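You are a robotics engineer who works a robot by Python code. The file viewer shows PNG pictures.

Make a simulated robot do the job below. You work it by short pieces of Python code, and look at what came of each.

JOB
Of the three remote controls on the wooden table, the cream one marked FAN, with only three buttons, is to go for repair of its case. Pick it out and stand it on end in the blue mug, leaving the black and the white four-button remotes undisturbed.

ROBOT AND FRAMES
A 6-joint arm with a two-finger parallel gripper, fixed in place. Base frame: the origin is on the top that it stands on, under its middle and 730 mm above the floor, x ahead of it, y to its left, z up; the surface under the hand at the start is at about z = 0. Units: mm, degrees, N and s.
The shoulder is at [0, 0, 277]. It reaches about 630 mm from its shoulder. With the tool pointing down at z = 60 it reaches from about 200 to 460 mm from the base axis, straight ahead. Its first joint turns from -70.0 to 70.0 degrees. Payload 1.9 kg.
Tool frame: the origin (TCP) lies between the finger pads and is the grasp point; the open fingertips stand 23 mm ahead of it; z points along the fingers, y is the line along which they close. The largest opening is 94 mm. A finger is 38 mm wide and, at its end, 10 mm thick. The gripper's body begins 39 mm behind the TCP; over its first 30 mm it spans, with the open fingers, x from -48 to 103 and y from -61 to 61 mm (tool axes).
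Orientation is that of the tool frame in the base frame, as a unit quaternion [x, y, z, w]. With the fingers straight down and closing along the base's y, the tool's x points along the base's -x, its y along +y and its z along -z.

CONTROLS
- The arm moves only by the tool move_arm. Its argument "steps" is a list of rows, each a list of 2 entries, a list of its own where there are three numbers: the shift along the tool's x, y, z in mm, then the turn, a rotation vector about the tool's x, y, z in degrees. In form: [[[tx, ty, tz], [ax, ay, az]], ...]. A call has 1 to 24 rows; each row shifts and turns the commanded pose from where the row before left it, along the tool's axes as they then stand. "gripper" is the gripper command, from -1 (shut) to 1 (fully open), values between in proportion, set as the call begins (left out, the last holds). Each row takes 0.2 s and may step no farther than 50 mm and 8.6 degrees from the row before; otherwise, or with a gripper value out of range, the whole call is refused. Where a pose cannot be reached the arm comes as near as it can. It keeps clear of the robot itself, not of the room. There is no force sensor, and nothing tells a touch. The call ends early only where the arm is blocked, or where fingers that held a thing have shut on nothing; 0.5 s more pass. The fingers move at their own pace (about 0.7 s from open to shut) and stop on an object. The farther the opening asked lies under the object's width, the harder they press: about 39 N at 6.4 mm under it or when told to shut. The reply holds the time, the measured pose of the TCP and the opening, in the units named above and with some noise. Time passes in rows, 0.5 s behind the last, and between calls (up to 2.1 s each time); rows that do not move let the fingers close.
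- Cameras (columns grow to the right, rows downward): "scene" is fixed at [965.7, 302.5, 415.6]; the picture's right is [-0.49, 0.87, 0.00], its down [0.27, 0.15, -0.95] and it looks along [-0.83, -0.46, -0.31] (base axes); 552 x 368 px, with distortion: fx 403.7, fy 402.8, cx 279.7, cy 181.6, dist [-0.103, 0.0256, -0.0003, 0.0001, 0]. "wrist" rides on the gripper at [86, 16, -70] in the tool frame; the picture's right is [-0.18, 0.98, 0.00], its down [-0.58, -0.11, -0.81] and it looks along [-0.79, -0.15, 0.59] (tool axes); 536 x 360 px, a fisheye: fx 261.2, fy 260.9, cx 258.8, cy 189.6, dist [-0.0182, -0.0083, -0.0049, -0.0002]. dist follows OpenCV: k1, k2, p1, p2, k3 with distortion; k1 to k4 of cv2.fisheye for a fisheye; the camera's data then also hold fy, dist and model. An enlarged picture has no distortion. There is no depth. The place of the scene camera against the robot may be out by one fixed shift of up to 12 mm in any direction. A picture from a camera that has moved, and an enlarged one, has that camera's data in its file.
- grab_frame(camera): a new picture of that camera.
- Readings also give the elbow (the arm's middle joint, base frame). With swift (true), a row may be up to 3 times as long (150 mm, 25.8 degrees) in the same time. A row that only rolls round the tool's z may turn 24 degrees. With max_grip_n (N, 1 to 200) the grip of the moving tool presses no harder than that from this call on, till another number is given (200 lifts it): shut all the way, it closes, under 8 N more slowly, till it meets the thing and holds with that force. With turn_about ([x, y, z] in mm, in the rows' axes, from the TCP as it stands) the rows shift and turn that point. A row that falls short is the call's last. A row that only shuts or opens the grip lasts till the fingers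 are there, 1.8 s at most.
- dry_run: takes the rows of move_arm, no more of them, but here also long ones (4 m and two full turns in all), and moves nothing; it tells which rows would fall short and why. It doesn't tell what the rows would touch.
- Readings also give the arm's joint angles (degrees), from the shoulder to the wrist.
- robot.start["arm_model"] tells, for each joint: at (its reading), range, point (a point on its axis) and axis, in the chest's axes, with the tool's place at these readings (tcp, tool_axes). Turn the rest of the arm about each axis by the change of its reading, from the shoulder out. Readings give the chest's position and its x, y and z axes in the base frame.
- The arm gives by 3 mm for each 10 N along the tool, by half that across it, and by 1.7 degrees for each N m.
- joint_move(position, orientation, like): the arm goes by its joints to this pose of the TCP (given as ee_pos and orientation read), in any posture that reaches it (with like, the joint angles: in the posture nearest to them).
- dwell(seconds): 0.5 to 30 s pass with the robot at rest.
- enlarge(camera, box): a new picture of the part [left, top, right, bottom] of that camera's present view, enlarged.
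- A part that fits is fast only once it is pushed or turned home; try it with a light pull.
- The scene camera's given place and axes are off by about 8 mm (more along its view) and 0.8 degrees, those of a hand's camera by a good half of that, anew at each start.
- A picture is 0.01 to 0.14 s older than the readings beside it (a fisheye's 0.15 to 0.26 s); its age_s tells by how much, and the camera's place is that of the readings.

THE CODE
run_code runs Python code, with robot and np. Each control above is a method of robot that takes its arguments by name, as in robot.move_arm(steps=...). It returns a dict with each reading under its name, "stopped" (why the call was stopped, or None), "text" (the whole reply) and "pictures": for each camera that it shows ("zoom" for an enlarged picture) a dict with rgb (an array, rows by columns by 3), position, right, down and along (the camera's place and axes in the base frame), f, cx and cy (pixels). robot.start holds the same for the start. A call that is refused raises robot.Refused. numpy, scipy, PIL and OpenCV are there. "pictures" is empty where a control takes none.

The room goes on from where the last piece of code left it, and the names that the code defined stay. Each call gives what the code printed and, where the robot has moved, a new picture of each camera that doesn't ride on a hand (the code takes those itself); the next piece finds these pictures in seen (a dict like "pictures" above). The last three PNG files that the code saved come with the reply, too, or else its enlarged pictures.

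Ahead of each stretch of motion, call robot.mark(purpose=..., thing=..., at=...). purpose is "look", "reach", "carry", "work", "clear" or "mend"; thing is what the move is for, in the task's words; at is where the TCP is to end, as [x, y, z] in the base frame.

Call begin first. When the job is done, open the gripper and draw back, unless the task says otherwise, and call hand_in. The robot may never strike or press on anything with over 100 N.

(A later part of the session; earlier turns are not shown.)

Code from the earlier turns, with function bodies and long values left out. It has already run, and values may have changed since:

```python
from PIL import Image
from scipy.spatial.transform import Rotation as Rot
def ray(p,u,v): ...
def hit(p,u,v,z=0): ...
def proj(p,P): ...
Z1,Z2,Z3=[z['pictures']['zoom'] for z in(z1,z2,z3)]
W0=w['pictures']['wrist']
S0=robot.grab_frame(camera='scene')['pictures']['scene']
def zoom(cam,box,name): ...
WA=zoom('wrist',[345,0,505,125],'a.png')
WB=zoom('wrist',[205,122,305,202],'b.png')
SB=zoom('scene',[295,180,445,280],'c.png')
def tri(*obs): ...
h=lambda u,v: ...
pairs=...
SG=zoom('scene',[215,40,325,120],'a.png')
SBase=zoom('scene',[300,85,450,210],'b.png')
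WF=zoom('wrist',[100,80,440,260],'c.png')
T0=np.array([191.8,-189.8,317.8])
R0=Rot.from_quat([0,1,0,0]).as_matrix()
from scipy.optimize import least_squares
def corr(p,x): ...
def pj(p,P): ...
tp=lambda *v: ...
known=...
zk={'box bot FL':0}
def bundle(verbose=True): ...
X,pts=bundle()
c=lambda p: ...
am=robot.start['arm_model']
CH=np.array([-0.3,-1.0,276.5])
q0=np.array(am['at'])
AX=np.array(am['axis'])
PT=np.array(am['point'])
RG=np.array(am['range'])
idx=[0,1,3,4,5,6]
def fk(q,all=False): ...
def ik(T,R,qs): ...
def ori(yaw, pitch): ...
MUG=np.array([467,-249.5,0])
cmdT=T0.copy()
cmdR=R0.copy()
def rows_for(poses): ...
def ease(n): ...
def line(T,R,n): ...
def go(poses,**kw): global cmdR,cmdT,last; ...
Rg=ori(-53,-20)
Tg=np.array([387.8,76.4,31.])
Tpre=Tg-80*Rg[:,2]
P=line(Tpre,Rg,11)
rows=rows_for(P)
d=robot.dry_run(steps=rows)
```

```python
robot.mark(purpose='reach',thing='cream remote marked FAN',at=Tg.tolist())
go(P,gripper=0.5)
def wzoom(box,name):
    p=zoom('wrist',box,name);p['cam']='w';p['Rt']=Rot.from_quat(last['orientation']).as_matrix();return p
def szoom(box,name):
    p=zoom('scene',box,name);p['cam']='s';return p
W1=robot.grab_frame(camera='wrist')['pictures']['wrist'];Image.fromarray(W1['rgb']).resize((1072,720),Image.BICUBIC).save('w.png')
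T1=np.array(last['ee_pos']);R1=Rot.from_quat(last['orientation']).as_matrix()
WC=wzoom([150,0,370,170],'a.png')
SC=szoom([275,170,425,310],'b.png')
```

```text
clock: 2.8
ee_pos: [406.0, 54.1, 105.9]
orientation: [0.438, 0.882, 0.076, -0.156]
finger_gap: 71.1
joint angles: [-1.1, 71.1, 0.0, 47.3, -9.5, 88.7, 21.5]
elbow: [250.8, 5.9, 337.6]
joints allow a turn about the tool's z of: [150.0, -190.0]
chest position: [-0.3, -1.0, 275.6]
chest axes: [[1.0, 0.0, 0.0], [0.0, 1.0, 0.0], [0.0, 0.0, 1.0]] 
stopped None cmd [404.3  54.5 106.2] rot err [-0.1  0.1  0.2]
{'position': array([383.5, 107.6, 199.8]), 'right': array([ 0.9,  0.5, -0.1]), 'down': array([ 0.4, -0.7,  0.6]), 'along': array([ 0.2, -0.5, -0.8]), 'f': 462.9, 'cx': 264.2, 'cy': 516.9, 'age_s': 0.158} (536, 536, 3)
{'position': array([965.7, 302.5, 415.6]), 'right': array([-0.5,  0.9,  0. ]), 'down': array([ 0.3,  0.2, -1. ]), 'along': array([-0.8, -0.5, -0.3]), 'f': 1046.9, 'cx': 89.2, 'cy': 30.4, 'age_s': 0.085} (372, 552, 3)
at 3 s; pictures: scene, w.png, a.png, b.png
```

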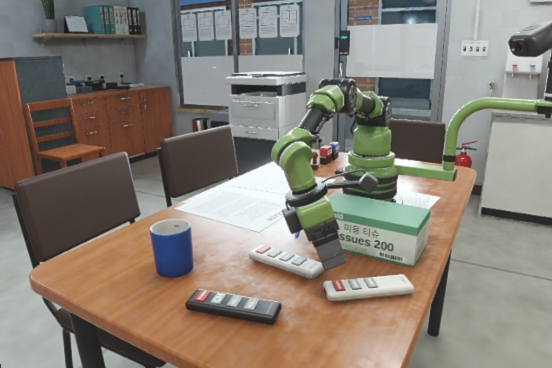

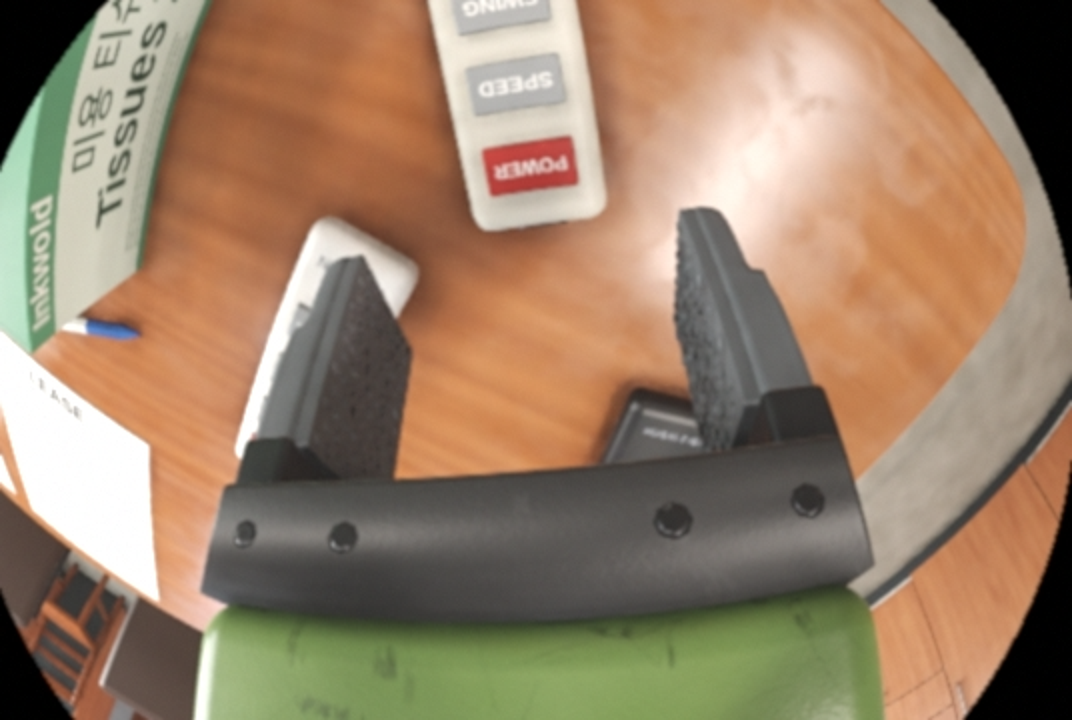

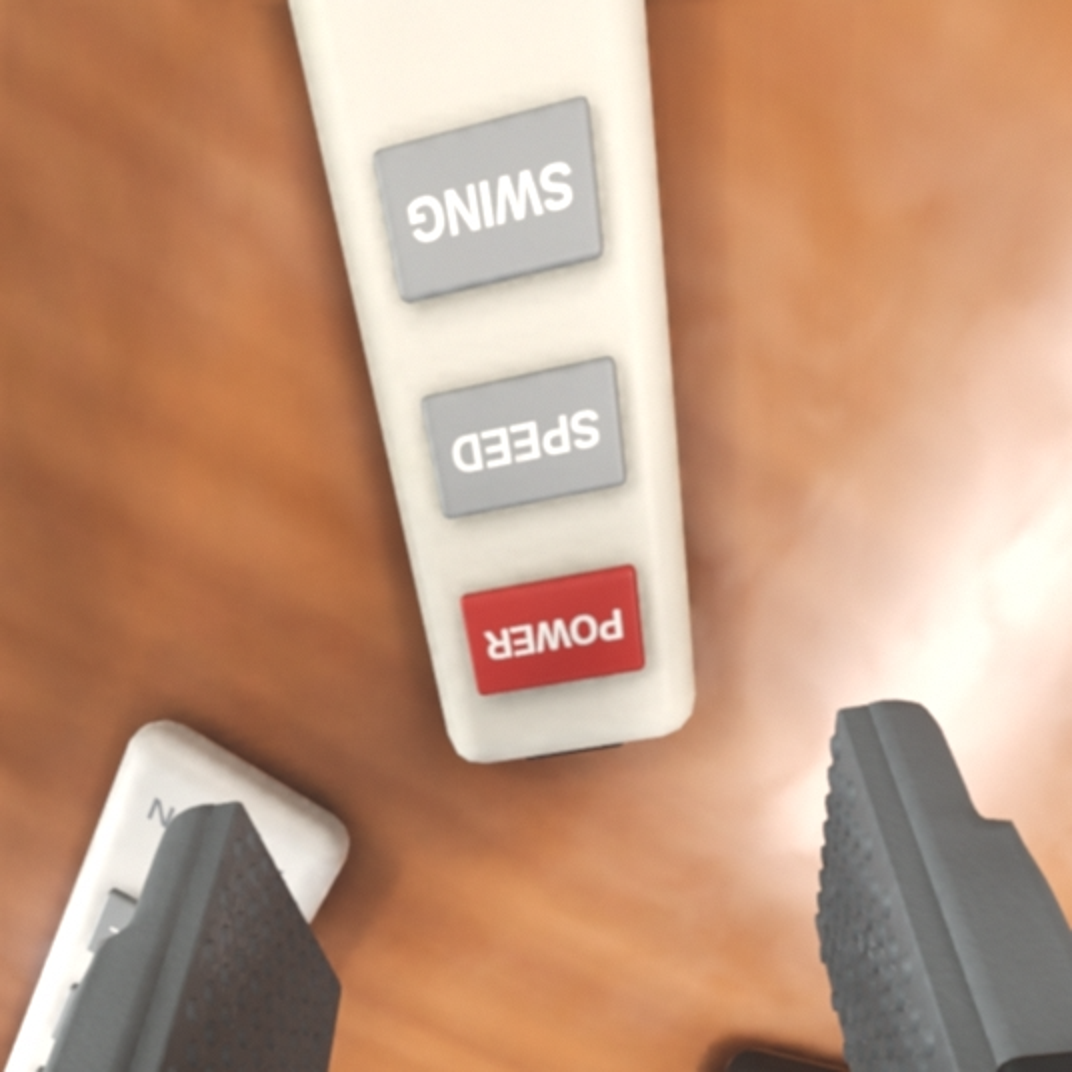

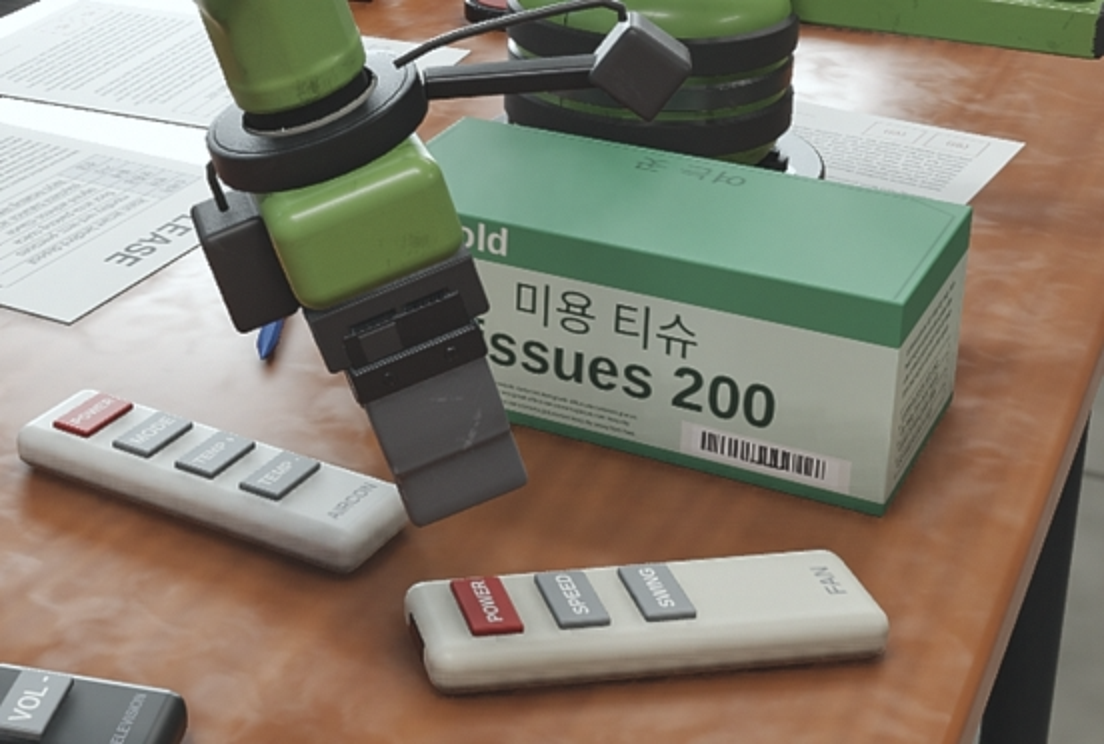

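```python
def quadc(a,b,c_,d):
    H=lambda p:np.r_[p,1.];x=np.cross(np.cross(H(a),H(c_)),np.cross(H(b),H(d)));return x[:2]/x[2]
pairs['pow']=pairs['pow'][:2]+((WC,*h(*quadc((461,594),(635,564),(645,668),(479,696)))),)
pairs['speed']=pairs['speed'][:2]+((WC,*h(*quadc((422,396),(614,355),(626,483),(444,518)))),)
pairs['swing']=pairs['swing'][:2]+((WC,*h(*quadc((374,150),(588,95),(603,256),(402,303)))),)
tp1=lambda *v:T1+R1@np.array(v,float)
known+= [(WC,h(241,802),tp1(19,-35.5,23),3.5),(WC,h(342,988),tp1(-19,-35.5,23),3.5),(WC,h(837,709),tp1(19,35.5,23),3.5),(SC,h(472,506),tp1(0,45.5,23),1.5)]
X,pts=bundle()
a_=np.array([-np.cos(np.radians(53)),np.sin(np.radians(53)),0]);b_=Rg[:,1]
loc=lambda P:np.array([(P-Tg)@a_,(P-Tg)@b_,P[2]])
for n,uv,z in[('L far',(290,0),14),('L near',(445,725),14),('R far',(645,0),12),('R near',(694,690),12),('end',(500,761),15),('end',(650,738),15),('white c',(349,835),12),('white c2',(165,720),12)]:print(n,loc(hit(c(WC),*h(*uv),z)))
for n in('pow','speed','swing','fan'):print(n,loc(pts[n]))
print([loc(hit(c(WA),*h(*uv),15)) for uv in[(531,840)]],[loc(hit(c(Z1),*uv,z)) for uv,z in[((452,139),17),((473,185),10),((280,222),2)]])
```

```text
[12.46, -1.94, -6.91, -1.17, 0.3, 0.9, -0.13, -1.49, 0.94, 0.34, 0.17, 0.11] 24.230844026452488 1.9970704290057255
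pow [389.8  73.7  19.4]
speed [371.8  97.3  19.7]
swing [353.9 121.   19.6]
fan [317.9 170.6  18.6]
box top FL [223.  -55.6  89.9]
box top FR [231.5 171.5  88.6]
box top BL [109.4 -53.8  89.2]
box bot FL [224.  -56.1   1.4]
pen tip [229.2 -98.1   4.4]
temp- [342.  -29.7  20. ]
temp+ [339.  -59.8  20.2]
mode [337.  -89.5  20.6]
wpow [ 334.5 -119.1   20.3]
bpow [ 531.8 -117.8   20. ]
bch [525.6 -88.8  20.5]
bvol [519.  -59.1  20.7]
L far [ 82.7 -24.3  14. ]
L near [-17.9 -24.7  14. ]
R far [73.9 24.3 12. ]
R near [-19.2  24.3  12. ]
end [-26.3 -15.   15. ]
end [-26.2  15.   15. ]
white c [-38.2 -51.   12. ]
white c2 [ -8.7 -81.9  12. ]
pow [-3.3  0.  19.4]
speed [26.3 -0.2 19.7]
swing [56.  -0.2 19.6]
fan [117.3   0.8  18.6]
[array([130.5,  -2.6,  15. ])] [array([130.9,   0.2,  17. ]), array([130. ,  22.8,  10. ]), array([50.8, 24.8,  2. ])]
at 3 s; pictures: none, as the robot has not moved
```

```python
Tg2=Tg+[-0.5,0,-0.4]
robot.mark(purpose='reach',thing='cream remote marked FAN',at=Tg2.tolist())
go(line(Tg2,Rg,5))
go([(cmdT,cmdR)],gripper=-1,max_grip_n=30)
T2=np.array(last['ee_pos']);R2=Rot.from_quat(last['orientation']).as_matrix()
WD=wzoom([150,40,380,260],'a.png')
SD=szoom([290,215,430,315],'b.png')
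```

```text
clock: 4.3
ee_pos: [387.6, 75.4, 32.0]
orientation: [0.441, 0.881, 0.078, -0.155]
finger_gap: 71.1
joint angles: [-4.0, 78.0, 0.0, 54.4, -0.2, 70.8, 26.1]
elbow: [258.0, 19.2, 307.5]
joints allow a turn about the tool's z of: [140.0, -190.0]
chest position: [-0.3, -1.0, 275.6]
chest axes: [[1.0, 0.0, 0.0], [0.0, 1.0, 0.0], [0.0, 0.0, 1.0]] 
stopped None cmd [387.3  76.4  30.6] rot err [ 0.  -0.  -0.2]
clock: 5.2
ee_pos: [387.5, 75.4, 31.9]
orientation: [0.441, 0.881, 0.077, -0.155]
finger_gap: 49.4
joint angles: [-4.0, 78.1, 0.0, 54.4, -0.2, 70.8, 26.1]
elbow: [258.0, 19.2, 307.5]
joints allow a turn about the tool's z of: [140.0, -190.0]
chest position: [-0.3, -1.0, 275.6]
chest axes: [[1.0, 0.0, 0.0], [0.0, 1.0, 0.0], [0.0, 0.0, 1.0]] 
stopped None cmd [387.3  76.4  30.6] rot err [-0.1  0.  -0.2]
{'position': array([366.3, 131.5, 126.3]), 'right': array([ 0.9,  0.5, -0.1]), 'down': array([ 0.4, -0.7,  0.6]), 'along': array([ 0.2, -0.5, -0.8]), 'f': 488.8, 'cx': 250.6, 'cy': 370.4, 'age_s': 0.167} (536, 536, 3)
{'position': array([965.7, 302.5, 415.6]), 'right': array([-0.5,  0.9,  0. ]), 'down': array([ 0.3,  0.2, -1. ]), 'along': array([-0.8, -0.5, -0.3]), 'f': 1449.1, 'cx': -19.3, 'cy': -120.4, 'age_s': 0.094} (372, 552, 3)
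at 5 s; pictures: scene, a.png, b.png
```

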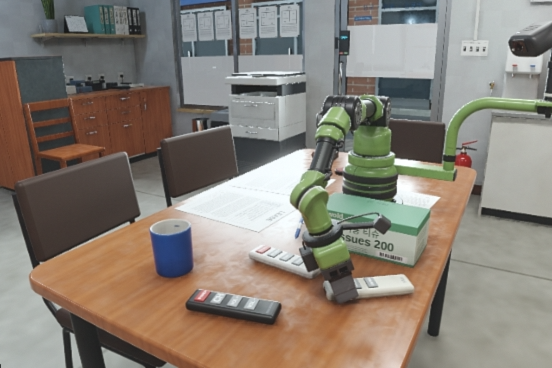

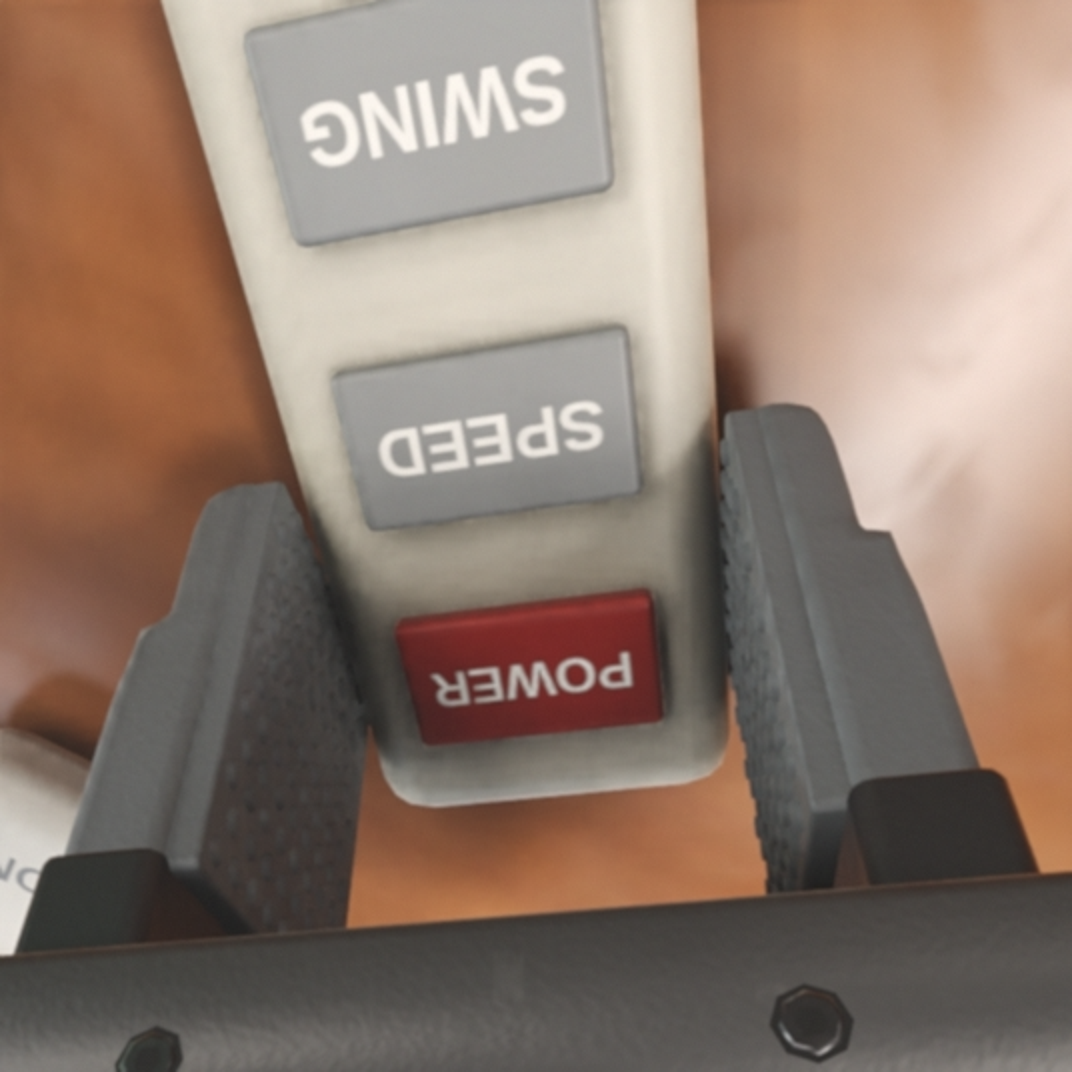

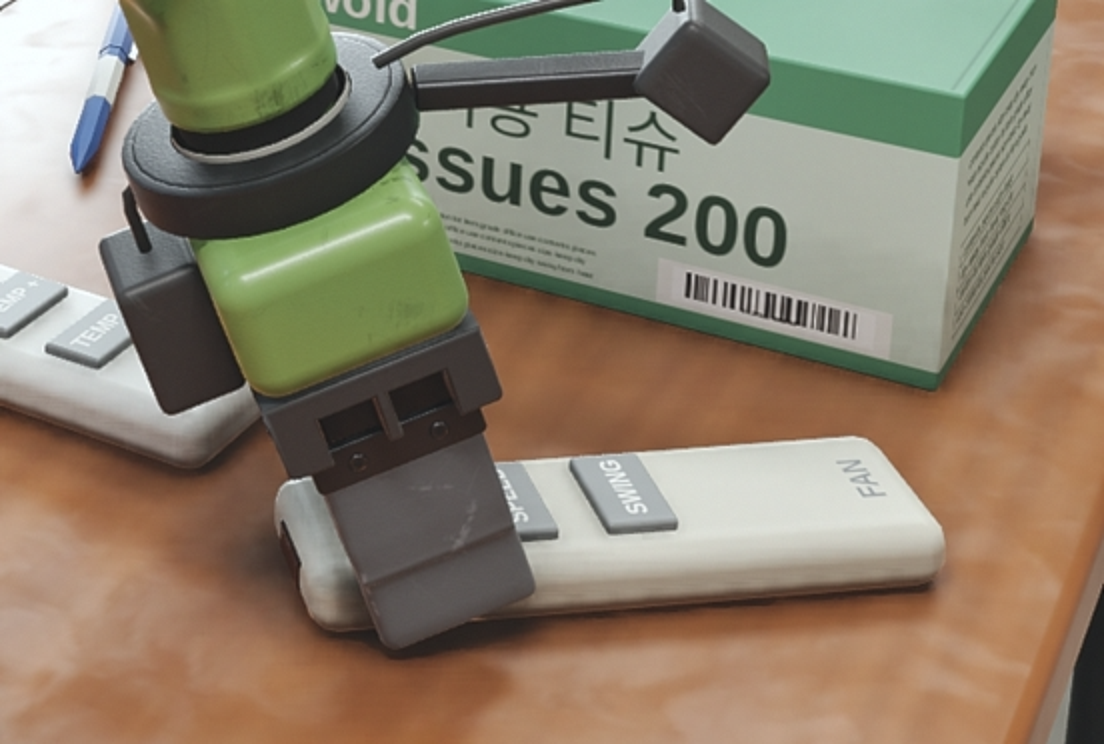

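```python
hv=-a_;Rp=ori(-53,70);Tab=MUG-23.5*hv+[0,0,250]
robot.mark(purpose='carry',thing='cream remote marked FAN',at=(MUG-23.5*hv+[0,0,138]).tolist())
go(line(cmdT+[0,0,60],Rg,4))
WE=wzoom([150,40,380,260],'a.png')
SE=szoom([290,185,430,315],'b.png')
```

```text
clock: 6.5
ee_pos: [386.0, 75.7, 89.6]
orientation: [0.441, 0.88, 0.077, -0.155]
finger_gap: 49.3
joint angles: [-4.2, 67.9, 0.0, 59.9, -2.9, 76.2, 26.2]
elbow: [246.7, 20.2, 352.5]
joints allow a turn about the tool's z of: [140.0, -190.0]
chest position: [-0.3, -1.0, 275.6]
chest axes: [[1.0, 0.0, 0.0], [0.0, 1.0, 0.0], [0.0, 0.0, 1.0]] 
stopped None cmd [387.3  76.4  90.6] rot err [-0.1  0.  -0.2]
{'position': array([365.8, 130.4, 184.8]), 'right': array([ 0.9,  0.5, -0.1]), 'down': array([ 0.4, -0.7,  0.6]), 'along': array([ 0.2, -0.5, -0.8]), 'f': 488.8, 'cx': 250.6, 'cy': 370.4, 'age_s': 0.173} (536, 536, 3)
{'position': array([965.7, 302.5, 415.6]), 'right': array([-0.5,  0.9,  0. ]), 'down': array([ 0.3,  0.2, -1. ]), 'along': array([-0.8, -0.5, -0.3]), 'f': 1123.1, 'cx': 47.2, 'cy': -9.6, 'age_s': 0.067} (372, 552, 3)
at 6 s; pictures: scene, a.png, b.png
```

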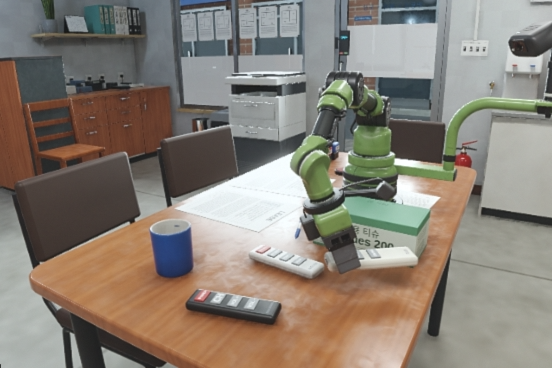

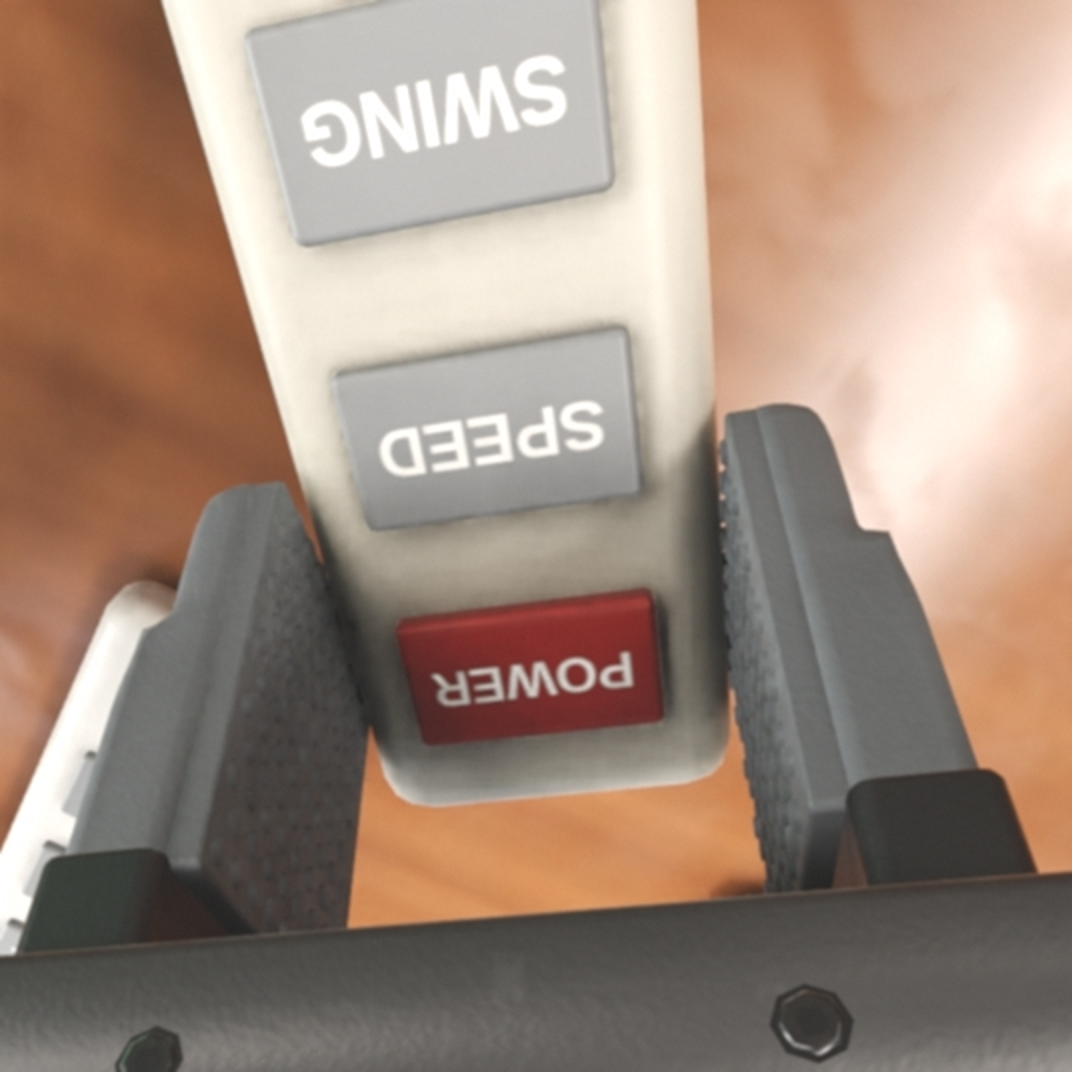

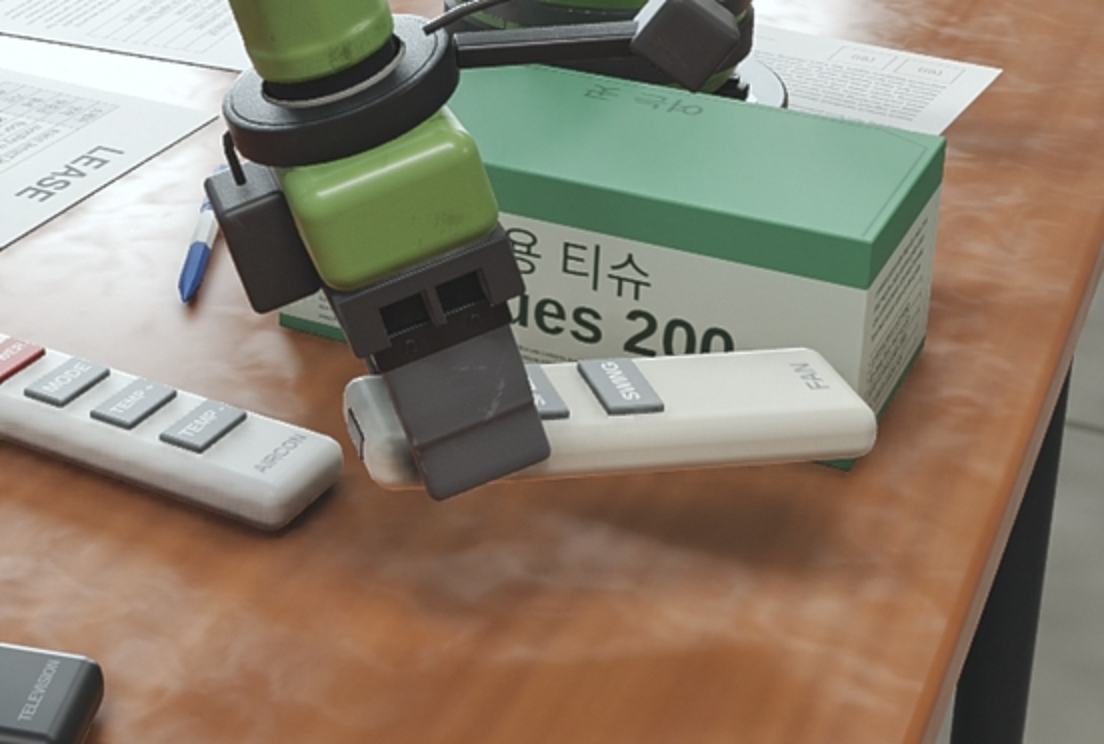

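```python
pairs['pow']=pairs['pow'][:3]+((WD,*h(*quadc((395,621),(654,587),(664,721),(423,746)))),)
pairs['speed']=pairs['speed'][:3]+((WD,*h(*quadc((331,375),(629,324),(640,491),(368,531)))),)
X,pts=bundle()
for hh in(92,94,96,98):
    a=np.array([hit(c(WB),*h(*uv),hh) for uv in[(326,740),(783,740),(555,594),(555,883)]]);b=np.array([hit(c(Z2),*uv,hh) for uv in [(114,121),(284,100),(203,145),(196,77)]])
    print(hh,a[2:].mean(0),np.linalg.norm(a[0]-a[1]),np.linalg.norm(a[2]-a[3]),b.mean(0),np.linalg.norm(b[0]-b[1]))
def carry(Tab,n=16):
    P0=cmdT;P1=cmdT+[5,-35,100];P2=Tab+[-25,130,5];out=[]
    for s in ease(n):
        out.append(((1-s)**3*P0+3*s*(1-s)**2*P1+3*s*s*(1-s)*P2+s**3*Tab,ori(-53,-20+90*s)))
    return out
P=carry(Tab);tipT=Rg.T@(131*a_+[0,0,-23.5]);q=np.array(last['joint angles'])
for T,R in P:
    q,e=ik(T,R,q);print(T,T+R@tipT,q,round(e,1))
print(np.linalg.norm(np.array(rows_for(P)),axis=2).max(0),robot.dry_run(steps=rows_for(P+[(Tab-[0,0,38*i],Rp) for i in(1,2,3)]))['text'])
```

```text
[13.97, -1.9, -7.18, -1.13, 0.35, 0.86, -0.15, -1.49, 0.29, 0.34, 0.34, 0.15] 26.16231895629392 1.9042331488612034
pow [389.5  73.9  18.5]
speed [371.5  97.8  18.8]
swing [353.5 121.3  18.9]
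fan [317.4 171.   18. ]
box top FL [222.5 -55.4  89.5]
box top FR [231.1 172.   88.3]
box top BL [108.6 -53.5  89. ]
box bot FL [223.3 -55.9   0.9]
pen tip [228.5 -98.1   3.7]
temp- [341.5 -29.6  19.3]
temp+ [338.5 -59.8  19.4]
mode [336.5 -89.5  19.8]
wpow [ 334.  -119.2   19.5]
bpow [ 531.6 -118.2   18.9]
bch [525.3 -89.1  19.4]
bvol [518.7 -59.4  19.6]
92 [ 470.1 -250.8   92. ] 80.28270684502876 81.83852090815323 [ 462.  -252.5   92. ] 79.89893830341643
94 [ 467.6 -250.3   94. ] 79.73732240478807 81.28256735763603 [ 465.3 -249.    94. ] 79.39392458943802
96 [ 465.1 -249.8   96. ] 79.19193796454736 80.72661380711894 [ 468.6 -245.5   96. ] 78.88891087545979
98 [ 462.6 -249.2   98. ] 78.64655352430668 80.17066025660174 [ 471.9 -242.    98. ] 78.38389716148154
[387.7  73.7  97.7] [309.5 177.6  69.3] [-4.6 65.6  0.  61.9 -4.  74.6 27.7] 0.0
[388.8  67.3 111.5] [312.1 169.2  73.5] [-5.1 61.7  0.  65.5 -6.5 71.3 31.1] 0.0
[391.2  55.2 131.2] [317.5 153.   79.1] [ -5.6  56.7   0.   69.8 -11.2  67.4  36. ] 0.0
[394.3  40.3 149.6] [324.6 132.9  84.2] [ -5.7  52.4   0.   73.2 -16.7  64.2  40.8] 0.0
[398.1  22.9 166.8] [333.2 109.1  88.8] [ -5.5  48.8   0.   75.9 -22.7  61.4  45.5] 0.0
[402.5   3.3 182.6] [343.2  81.9  93. ] [ -4.8  45.7   0.   78.3 -29.1  58.7  50.2] 0.0
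[407.3 -18.2 196.9] [354.5  51.9  96.8] [ -3.8  43.3   0.   80.4 -35.9  55.9  55.1] 0.0
[412.6 -41.5 209.7] [366.8  19.2 100.4] [ -2.4  41.5   0.   82.3 -43.3  52.8  60.4] 0.0
[418.1 -66.3 220.8] [380.  -15.7 103.8] [ -0.7  40.3   0.   84.1 -51.4  49.6  66.5] 0.0
[423.9 -92.2 230.3] [393.9 -52.5 106.9] [  1.5  39.7   0.   85.6 -60.6  46.3  73.7] 0.0
[ 429.8 -119.1  238.1] [408.3 -90.6 109.9] [  4.   39.8   0.   86.8 -71.5  43.4  82.4] 0.0
[ 435.7 -146.7  244. ] [ 423.  -129.8  112.6] [  6.8  40.7   0.   87.5 -84.1  41.4  92.6] 0.0
[ 441.6 -174.6  248. ] [ 437.9 -169.6  115. ] [  9.8  42.5   0.   87.5 -98.3  40.8 103.7] 0.0
[ 447.4 -202.7  250. ] [ 452.6 -209.7  117.2] [  13.    45.1    0.    86.6 -113.1   41.9  114.6] 0.0
[ 451.1 -221.4  250.2] [ 462.2 -236.3  118.5] [  15.2   47.4    0.    85.4 -122.6   43.6  121.1] 0.0
[ 452.9 -230.7  250. ] [ 467.  -249.5  119. ] [  16.3   48.7    0.    84.6 -127.1   44.8  124. ] 0.0
[28.9  6.4] every row is in reach
at 6 s; pictures: scene
```

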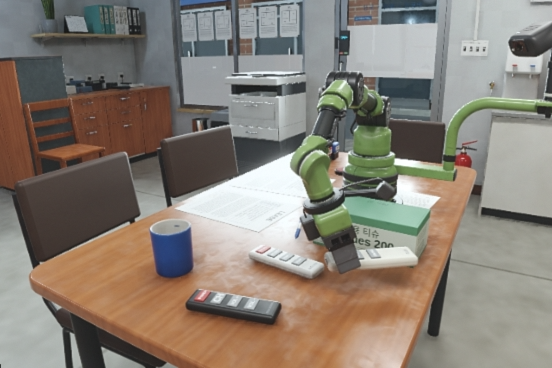

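```python
go(P)
W2=robot.grab_frame(camera='wrist')['pictures']['wrist'];Image.fromarray(W2['rgb']).resize((1072,720),Image.BICUBIC).save('w.png')
SF=szoom([105,110,285,285],'a.png')
SH=szoom([125,185,220,250],'b.png')
T3=np.array(last['ee_pos']);R3=Rot.from_quat(last['orientation']).as_matrix()
for dy in(-24.5,24.5):
  for dz in(-32,-15):
    Pt=T3+R3@Rg.T@(131*a_+dy*b_+[0,0,dz]);print(Pt,pj(c(SH),Pt)*2+.5)
```

```text
clock: 10.1
ee_pos: [454.6, -232.3, 251.1]
orientation: [0.365, 0.734, -0.255, 0.513]
finger_gap: 49.3
joint angles: [16.5, 49.0, 0.0, 83.7, -126.4, 44.1, 123.3]
elbow: [201.5, -60.4, 425.7]
joints allow a turn about the tool's z of: [50.0, -290.0]
chest position: [-0.3, -1.0, 275.6]
chest axes: [[1.0, 0.0, 0.0], [0.0, 1.0, 0.0], [0.0, 0.0, 1.0]] 
stopped None cmd [ 452.9 -230.7  250. ] rot err [0.1 0.1 0.1]
{'position': array([965.7, 302.5, 415.6]), 'right': array([-0.5,  0.9,  0. ]), 'down': array([ 0.3,  0.2, -1. ]), 'along': array([-0.8, -0.5, -0.3]), 'f': 836.1, 'cx': 456.1, 'cy': 151.8, 'age_s': 0.089} (372, 552, 3)
{'position': array([965.7, 302.5, 415.6]), 'right': array([-0.5,  0.9,  0. ]), 'down': array([ 0.3,  0.2, -1. ]), 'along': array([-0.8, -0.5, -0.3]), 'f': 2260.9, 'cx': 884.8, 'cy': -19.1, 'age_s': 0.089} (372, 552, 3)
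[ 454.3 -272.4  120. ] [[468.1 291.2]]
[ 444.  -258.8  120.1] [[567.  285.4]]
[ 493.3 -242.8  120. ] [[423.8 398.4]]
[ 483.1 -229.3  120.1] [[528.9 392. ]]
at 10 s; pictures: scene, w.png, a.png, b.png
```

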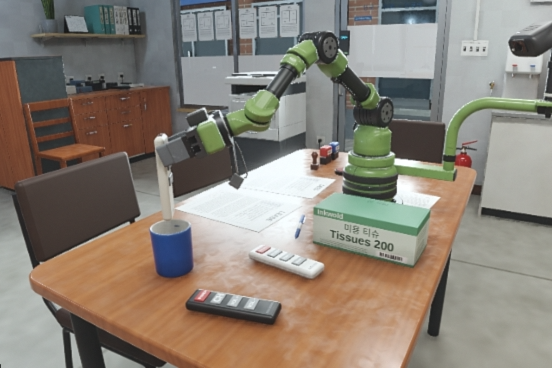

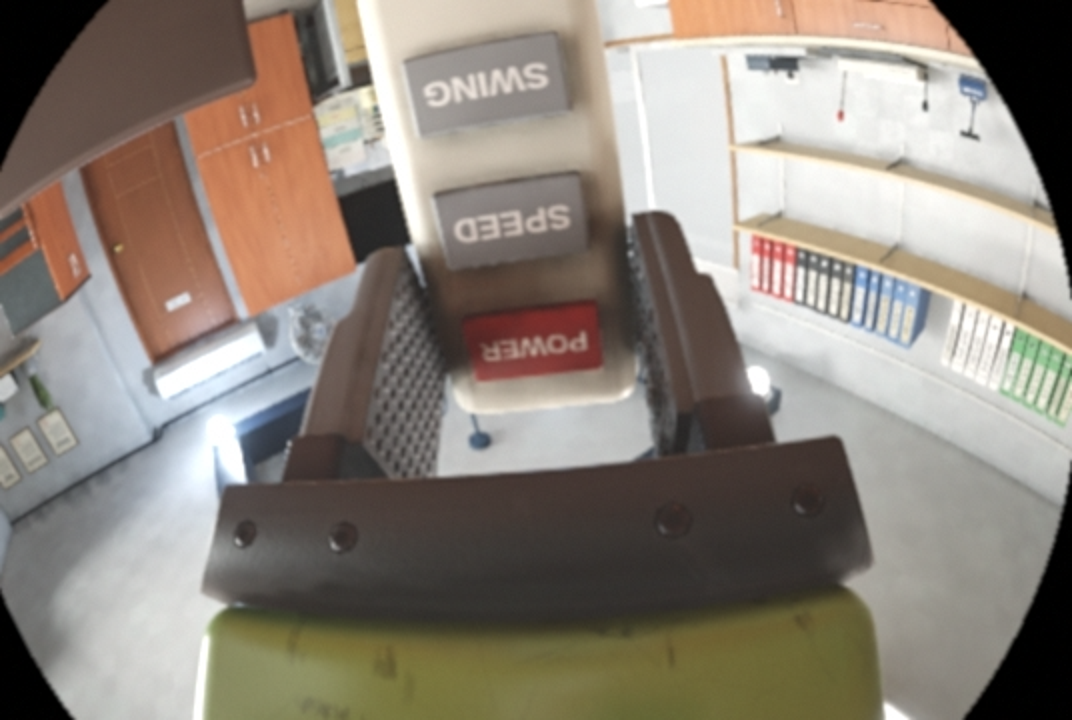

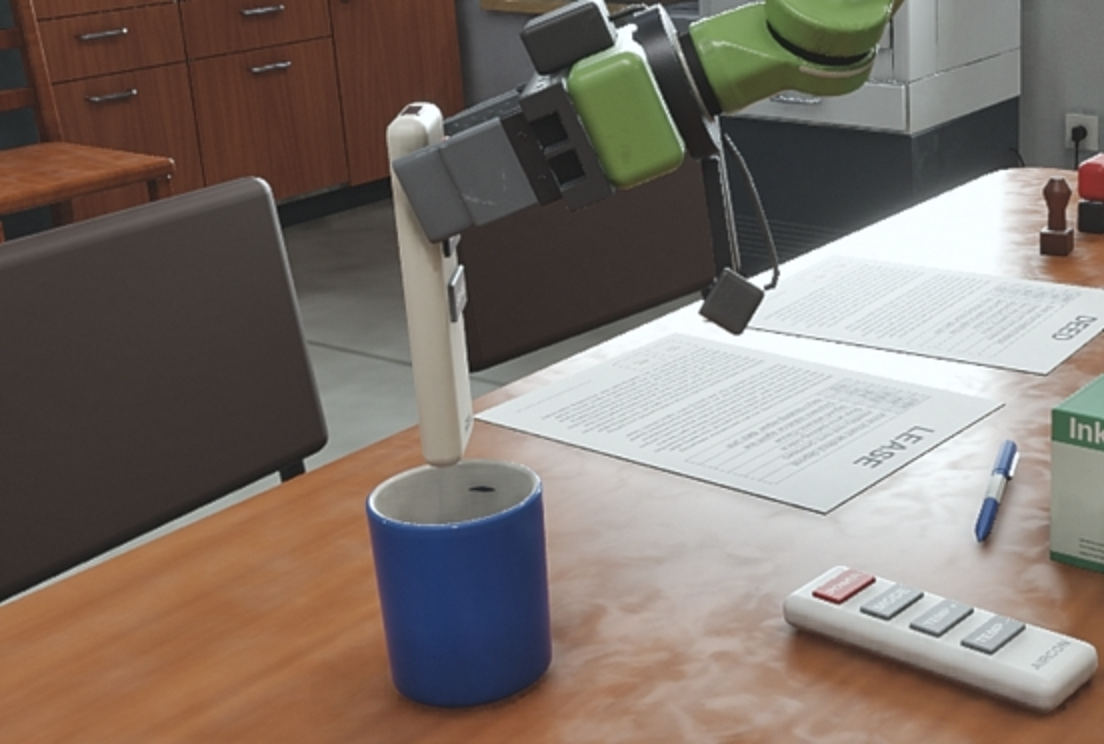

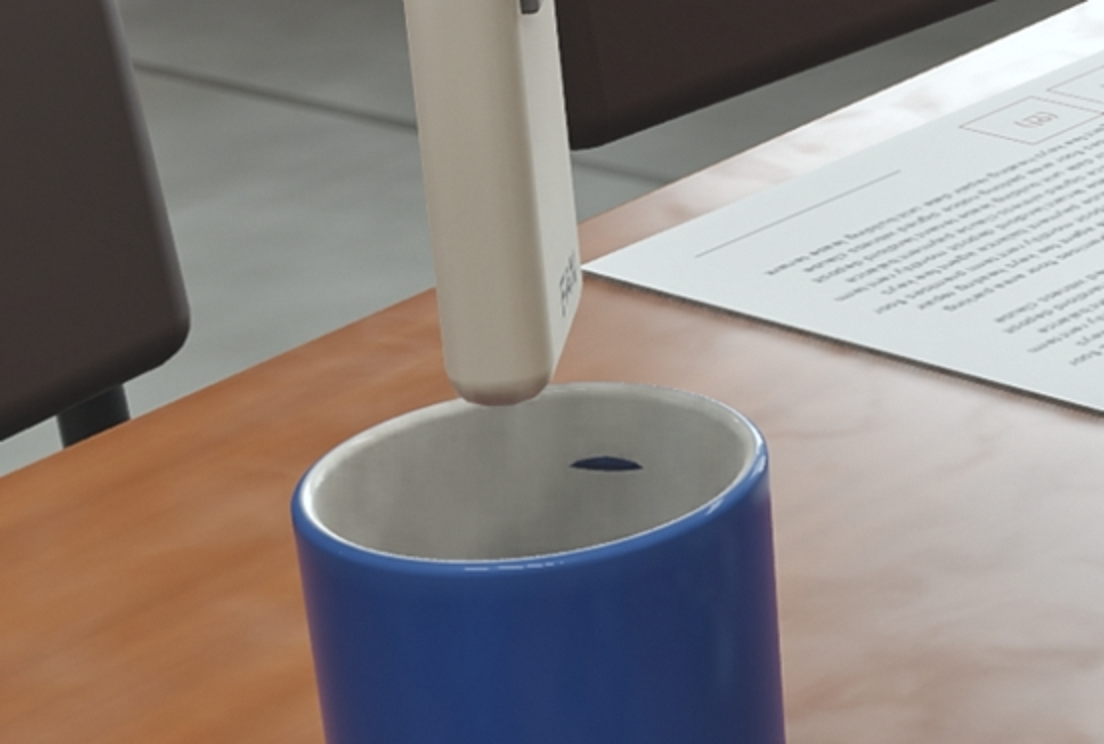

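```python
Tin=np.r_[Tab[:2]+[0.5,0],139.]
robot.mark(purpose='carry',thing='cream remote marked FAN',at=Tin.tolist())
go([(np.r_[Tin[:2],z],Rp) for z in(241,227,211,194,177,162,151,144,141,139)])
WG=wzoom([150,40,380,260],'a.png')
SI=szoom([105,150,285,290],'b.png')
W3=robot.grab_frame(camera='wrist')['pictures']['wrist'];Image.fromarray(W3['rgb']).resize((1072,720),Image.BICUBIC).save('w.png')
```

```text
clock: 12.3
ee_pos: [453.4, -231.0, 140.5]
orientation: [0.365, 0.734, -0.256, 0.513]
finger_gap: 49.3
joint angles: [16.4, 66.7, 0.0, 81.2, -143.5, 54.0, 139.6]
elbow: [237.6, -68.8, 357.0]
joints allow a turn about the tool's z of: [30.0, -310.0]
chest position: [-0.3, -1.0, 275.6]
chest axes: [[1.0, 0.0, 0.0], [0.0, 1.0, 0.0], [0.0, 0.0, 1.0]] 
stopped None cmd [ 453.4 -230.7  139. ] rot err [0.  0.1 0.1]
{'position': array([ 408.8, -145.6,   83.7]), 'right': array([0.8, 0.5, 0.2]), 'down': array([-0.4,  0.4,  0.8]), 'along': array([ 0.4, -0.7,  0.5]), 'f': 488.8, 'cx': 250.6, 'cy': 370.4, 'age_s': 0.188} (536, 536, 3)
{'position': array([965.7, 302.5, 415.6]), 'right': array([-0.5,  0.9,  0. ]), 'down': array([ 0.3,  0.2, -1. ]), 'along': array([-0.8, -0.5, -0.3]), 'f': 1044.3, 'cx': 501.2, 'cy': 83.4, 'age_s': 0.082} (372, 552, 3)
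at 12 s; pictures: scene, a.png, b.png, w.png
```

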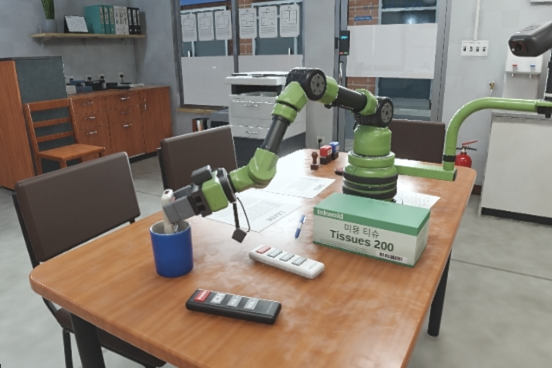

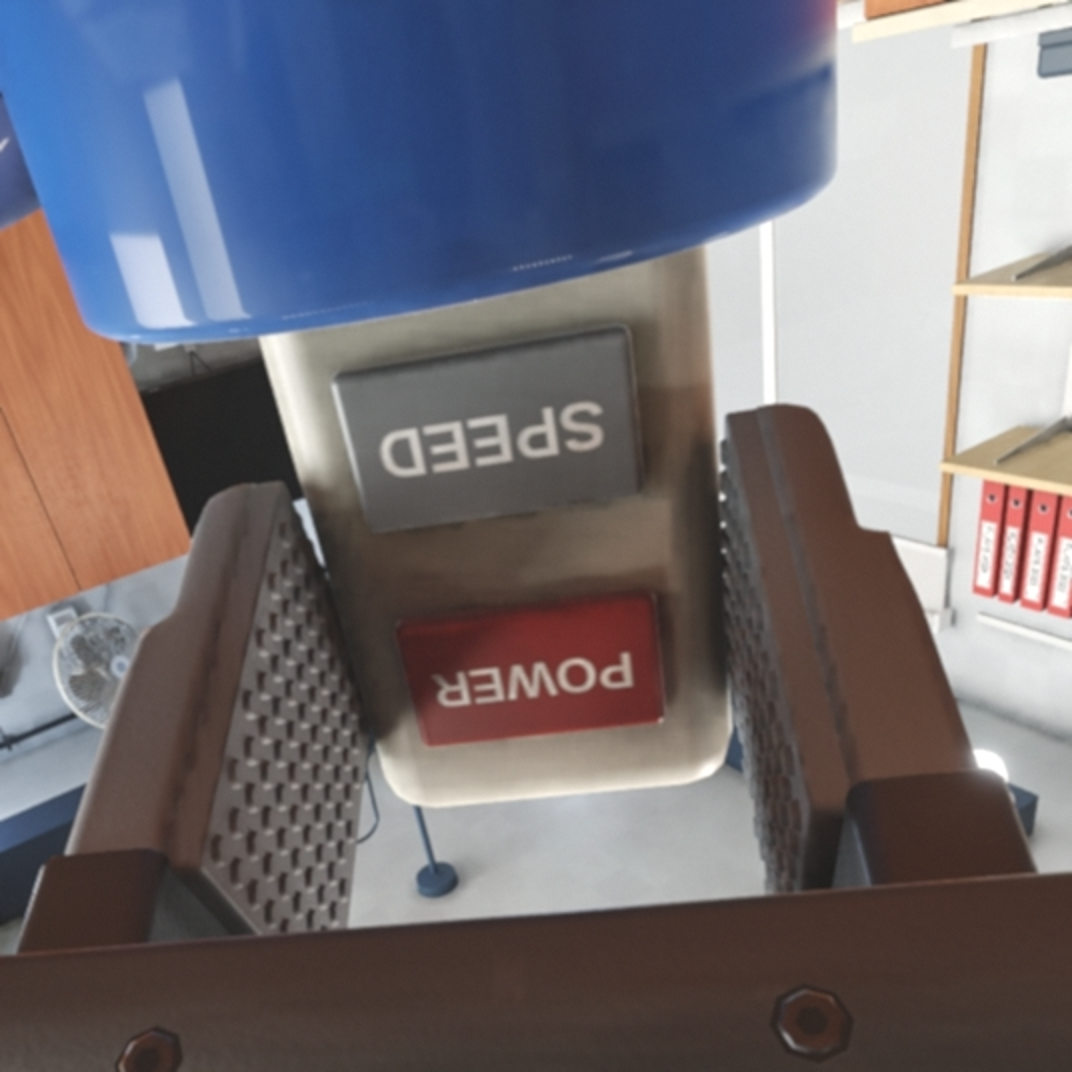

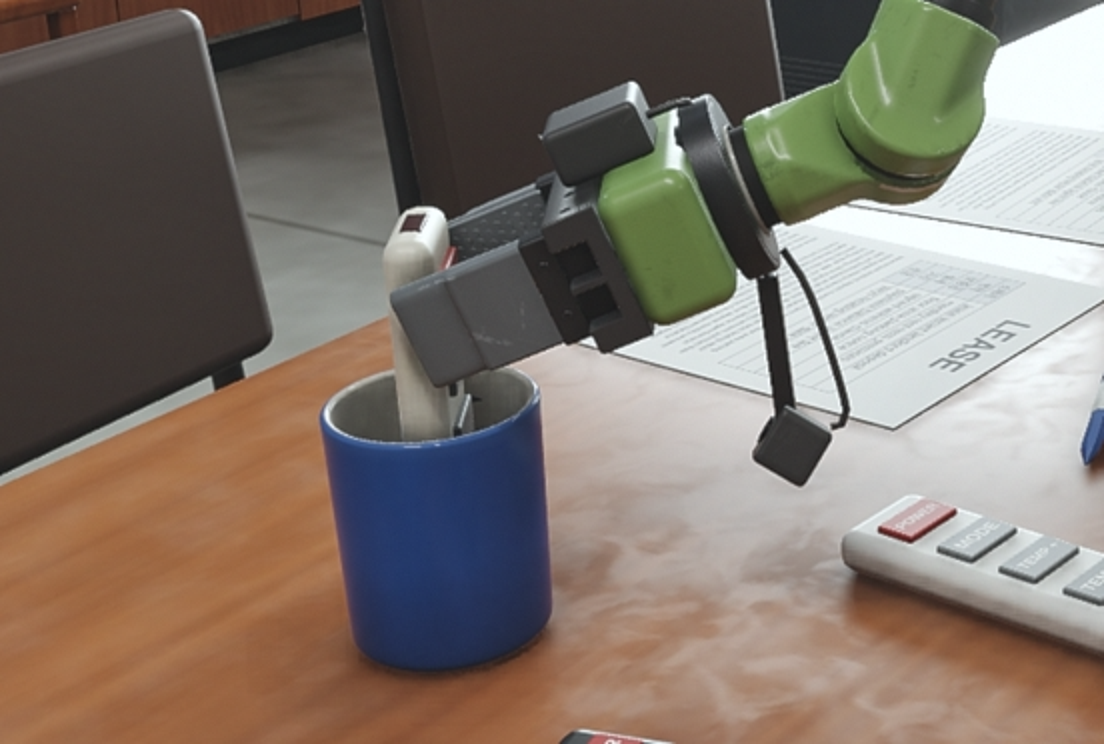

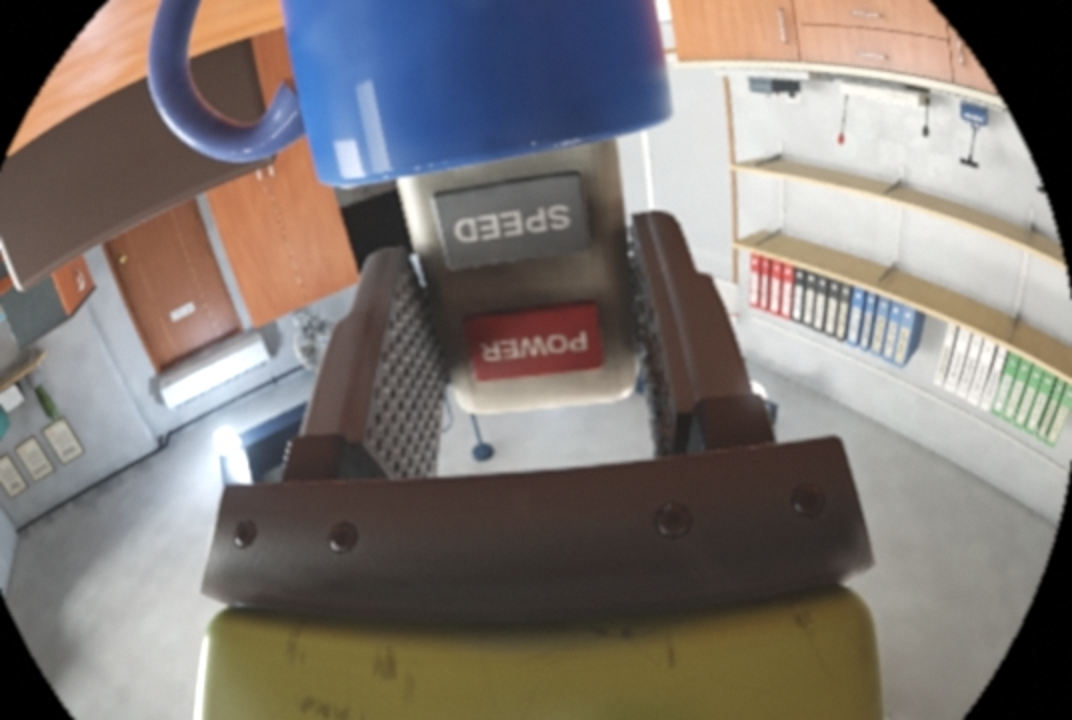

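```python
robot.mark(purpose='carry',thing='cream remote marked FAN',at=[*Tin[:2].tolist(),135.5])
go([(np.r_[Tin[:2],z],Rp) for z in(137,135.5)])
Tout=cmdT-100*Rp[:,2]+[0,0,35]
robot.mark(purpose='clear',thing='cream remote marked FAN',at=Tout.tolist())
go([(cmdT,cmdR)],gripper=1)
SI=szoom([105,150,285,290],'b.png')
W3=robot.grab_frame(camera='wrist')['pictures']['wrist'];Image.fromarray(W3['rgb']).resize((1072,720),Image.BICUBIC).save('w.png')
```

```text
clock: 12.9
ee_pos: [453.1, -230.7, 140.3]
orientation: [0.365, 0.732, -0.257, 0.514]
finger_gap: 49.3
joint angles: [16.3, 66.8, 0.0, 81.4, -143.9, 54.4, 139.9]
elbow: [236.7, -68.2, 356.6]
joints allow a turn about the tool's z of: [30.0, -310.0]
chest position: [-0.3, -1.0, 275.6]
chest axes: [[1.0, 0.0, 0.0001], [0.0, 1.0, -0.0001], [-0.0001, 0.0001, 1.0]] 
stopped None cmd [ 453.4 -230.7  135.5] rot err [-0.2 -0.1 -0. ]
clock: 13.7
ee_pos: [453.3, -231.7, 135.3]
orientation: [0.364, 0.733, -0.256, 0.514]
finger_gap: 93.2
joint angles: [16.4, 67.8, 0.0, 80.7, -144.2, 54.5, 140.1]
elbow: [238.8, -70.4, 353.3]
joints allow a turn about the tool's z of: [30.0, -310.0]
chest position: [-0.3, -1.0, 275.6]
chest axes: [[1.0, 0.0, 0.0], [0.0, 1.0, 0.0], [0.0, 0.0, 1.0]] 
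stopped None cmd [ 453.4 -230.7  135.5] rot err [-0.1 -0.   0.1]
{'position': array([965.7, 302.5, 415.6]), 'right': array([-0.5,  0.9,  0. ]), 'down': array([ 0.3,  0.2, -1. ]), 'along': array([-0.8, -0.5, -0.3]), 'f': 1044.3, 'cx': 501.2, 'cy': 83.4, 'age_s': 0.094} (372, 552, 3)
at 14 s; pictures: scene, b.png, w.png
```

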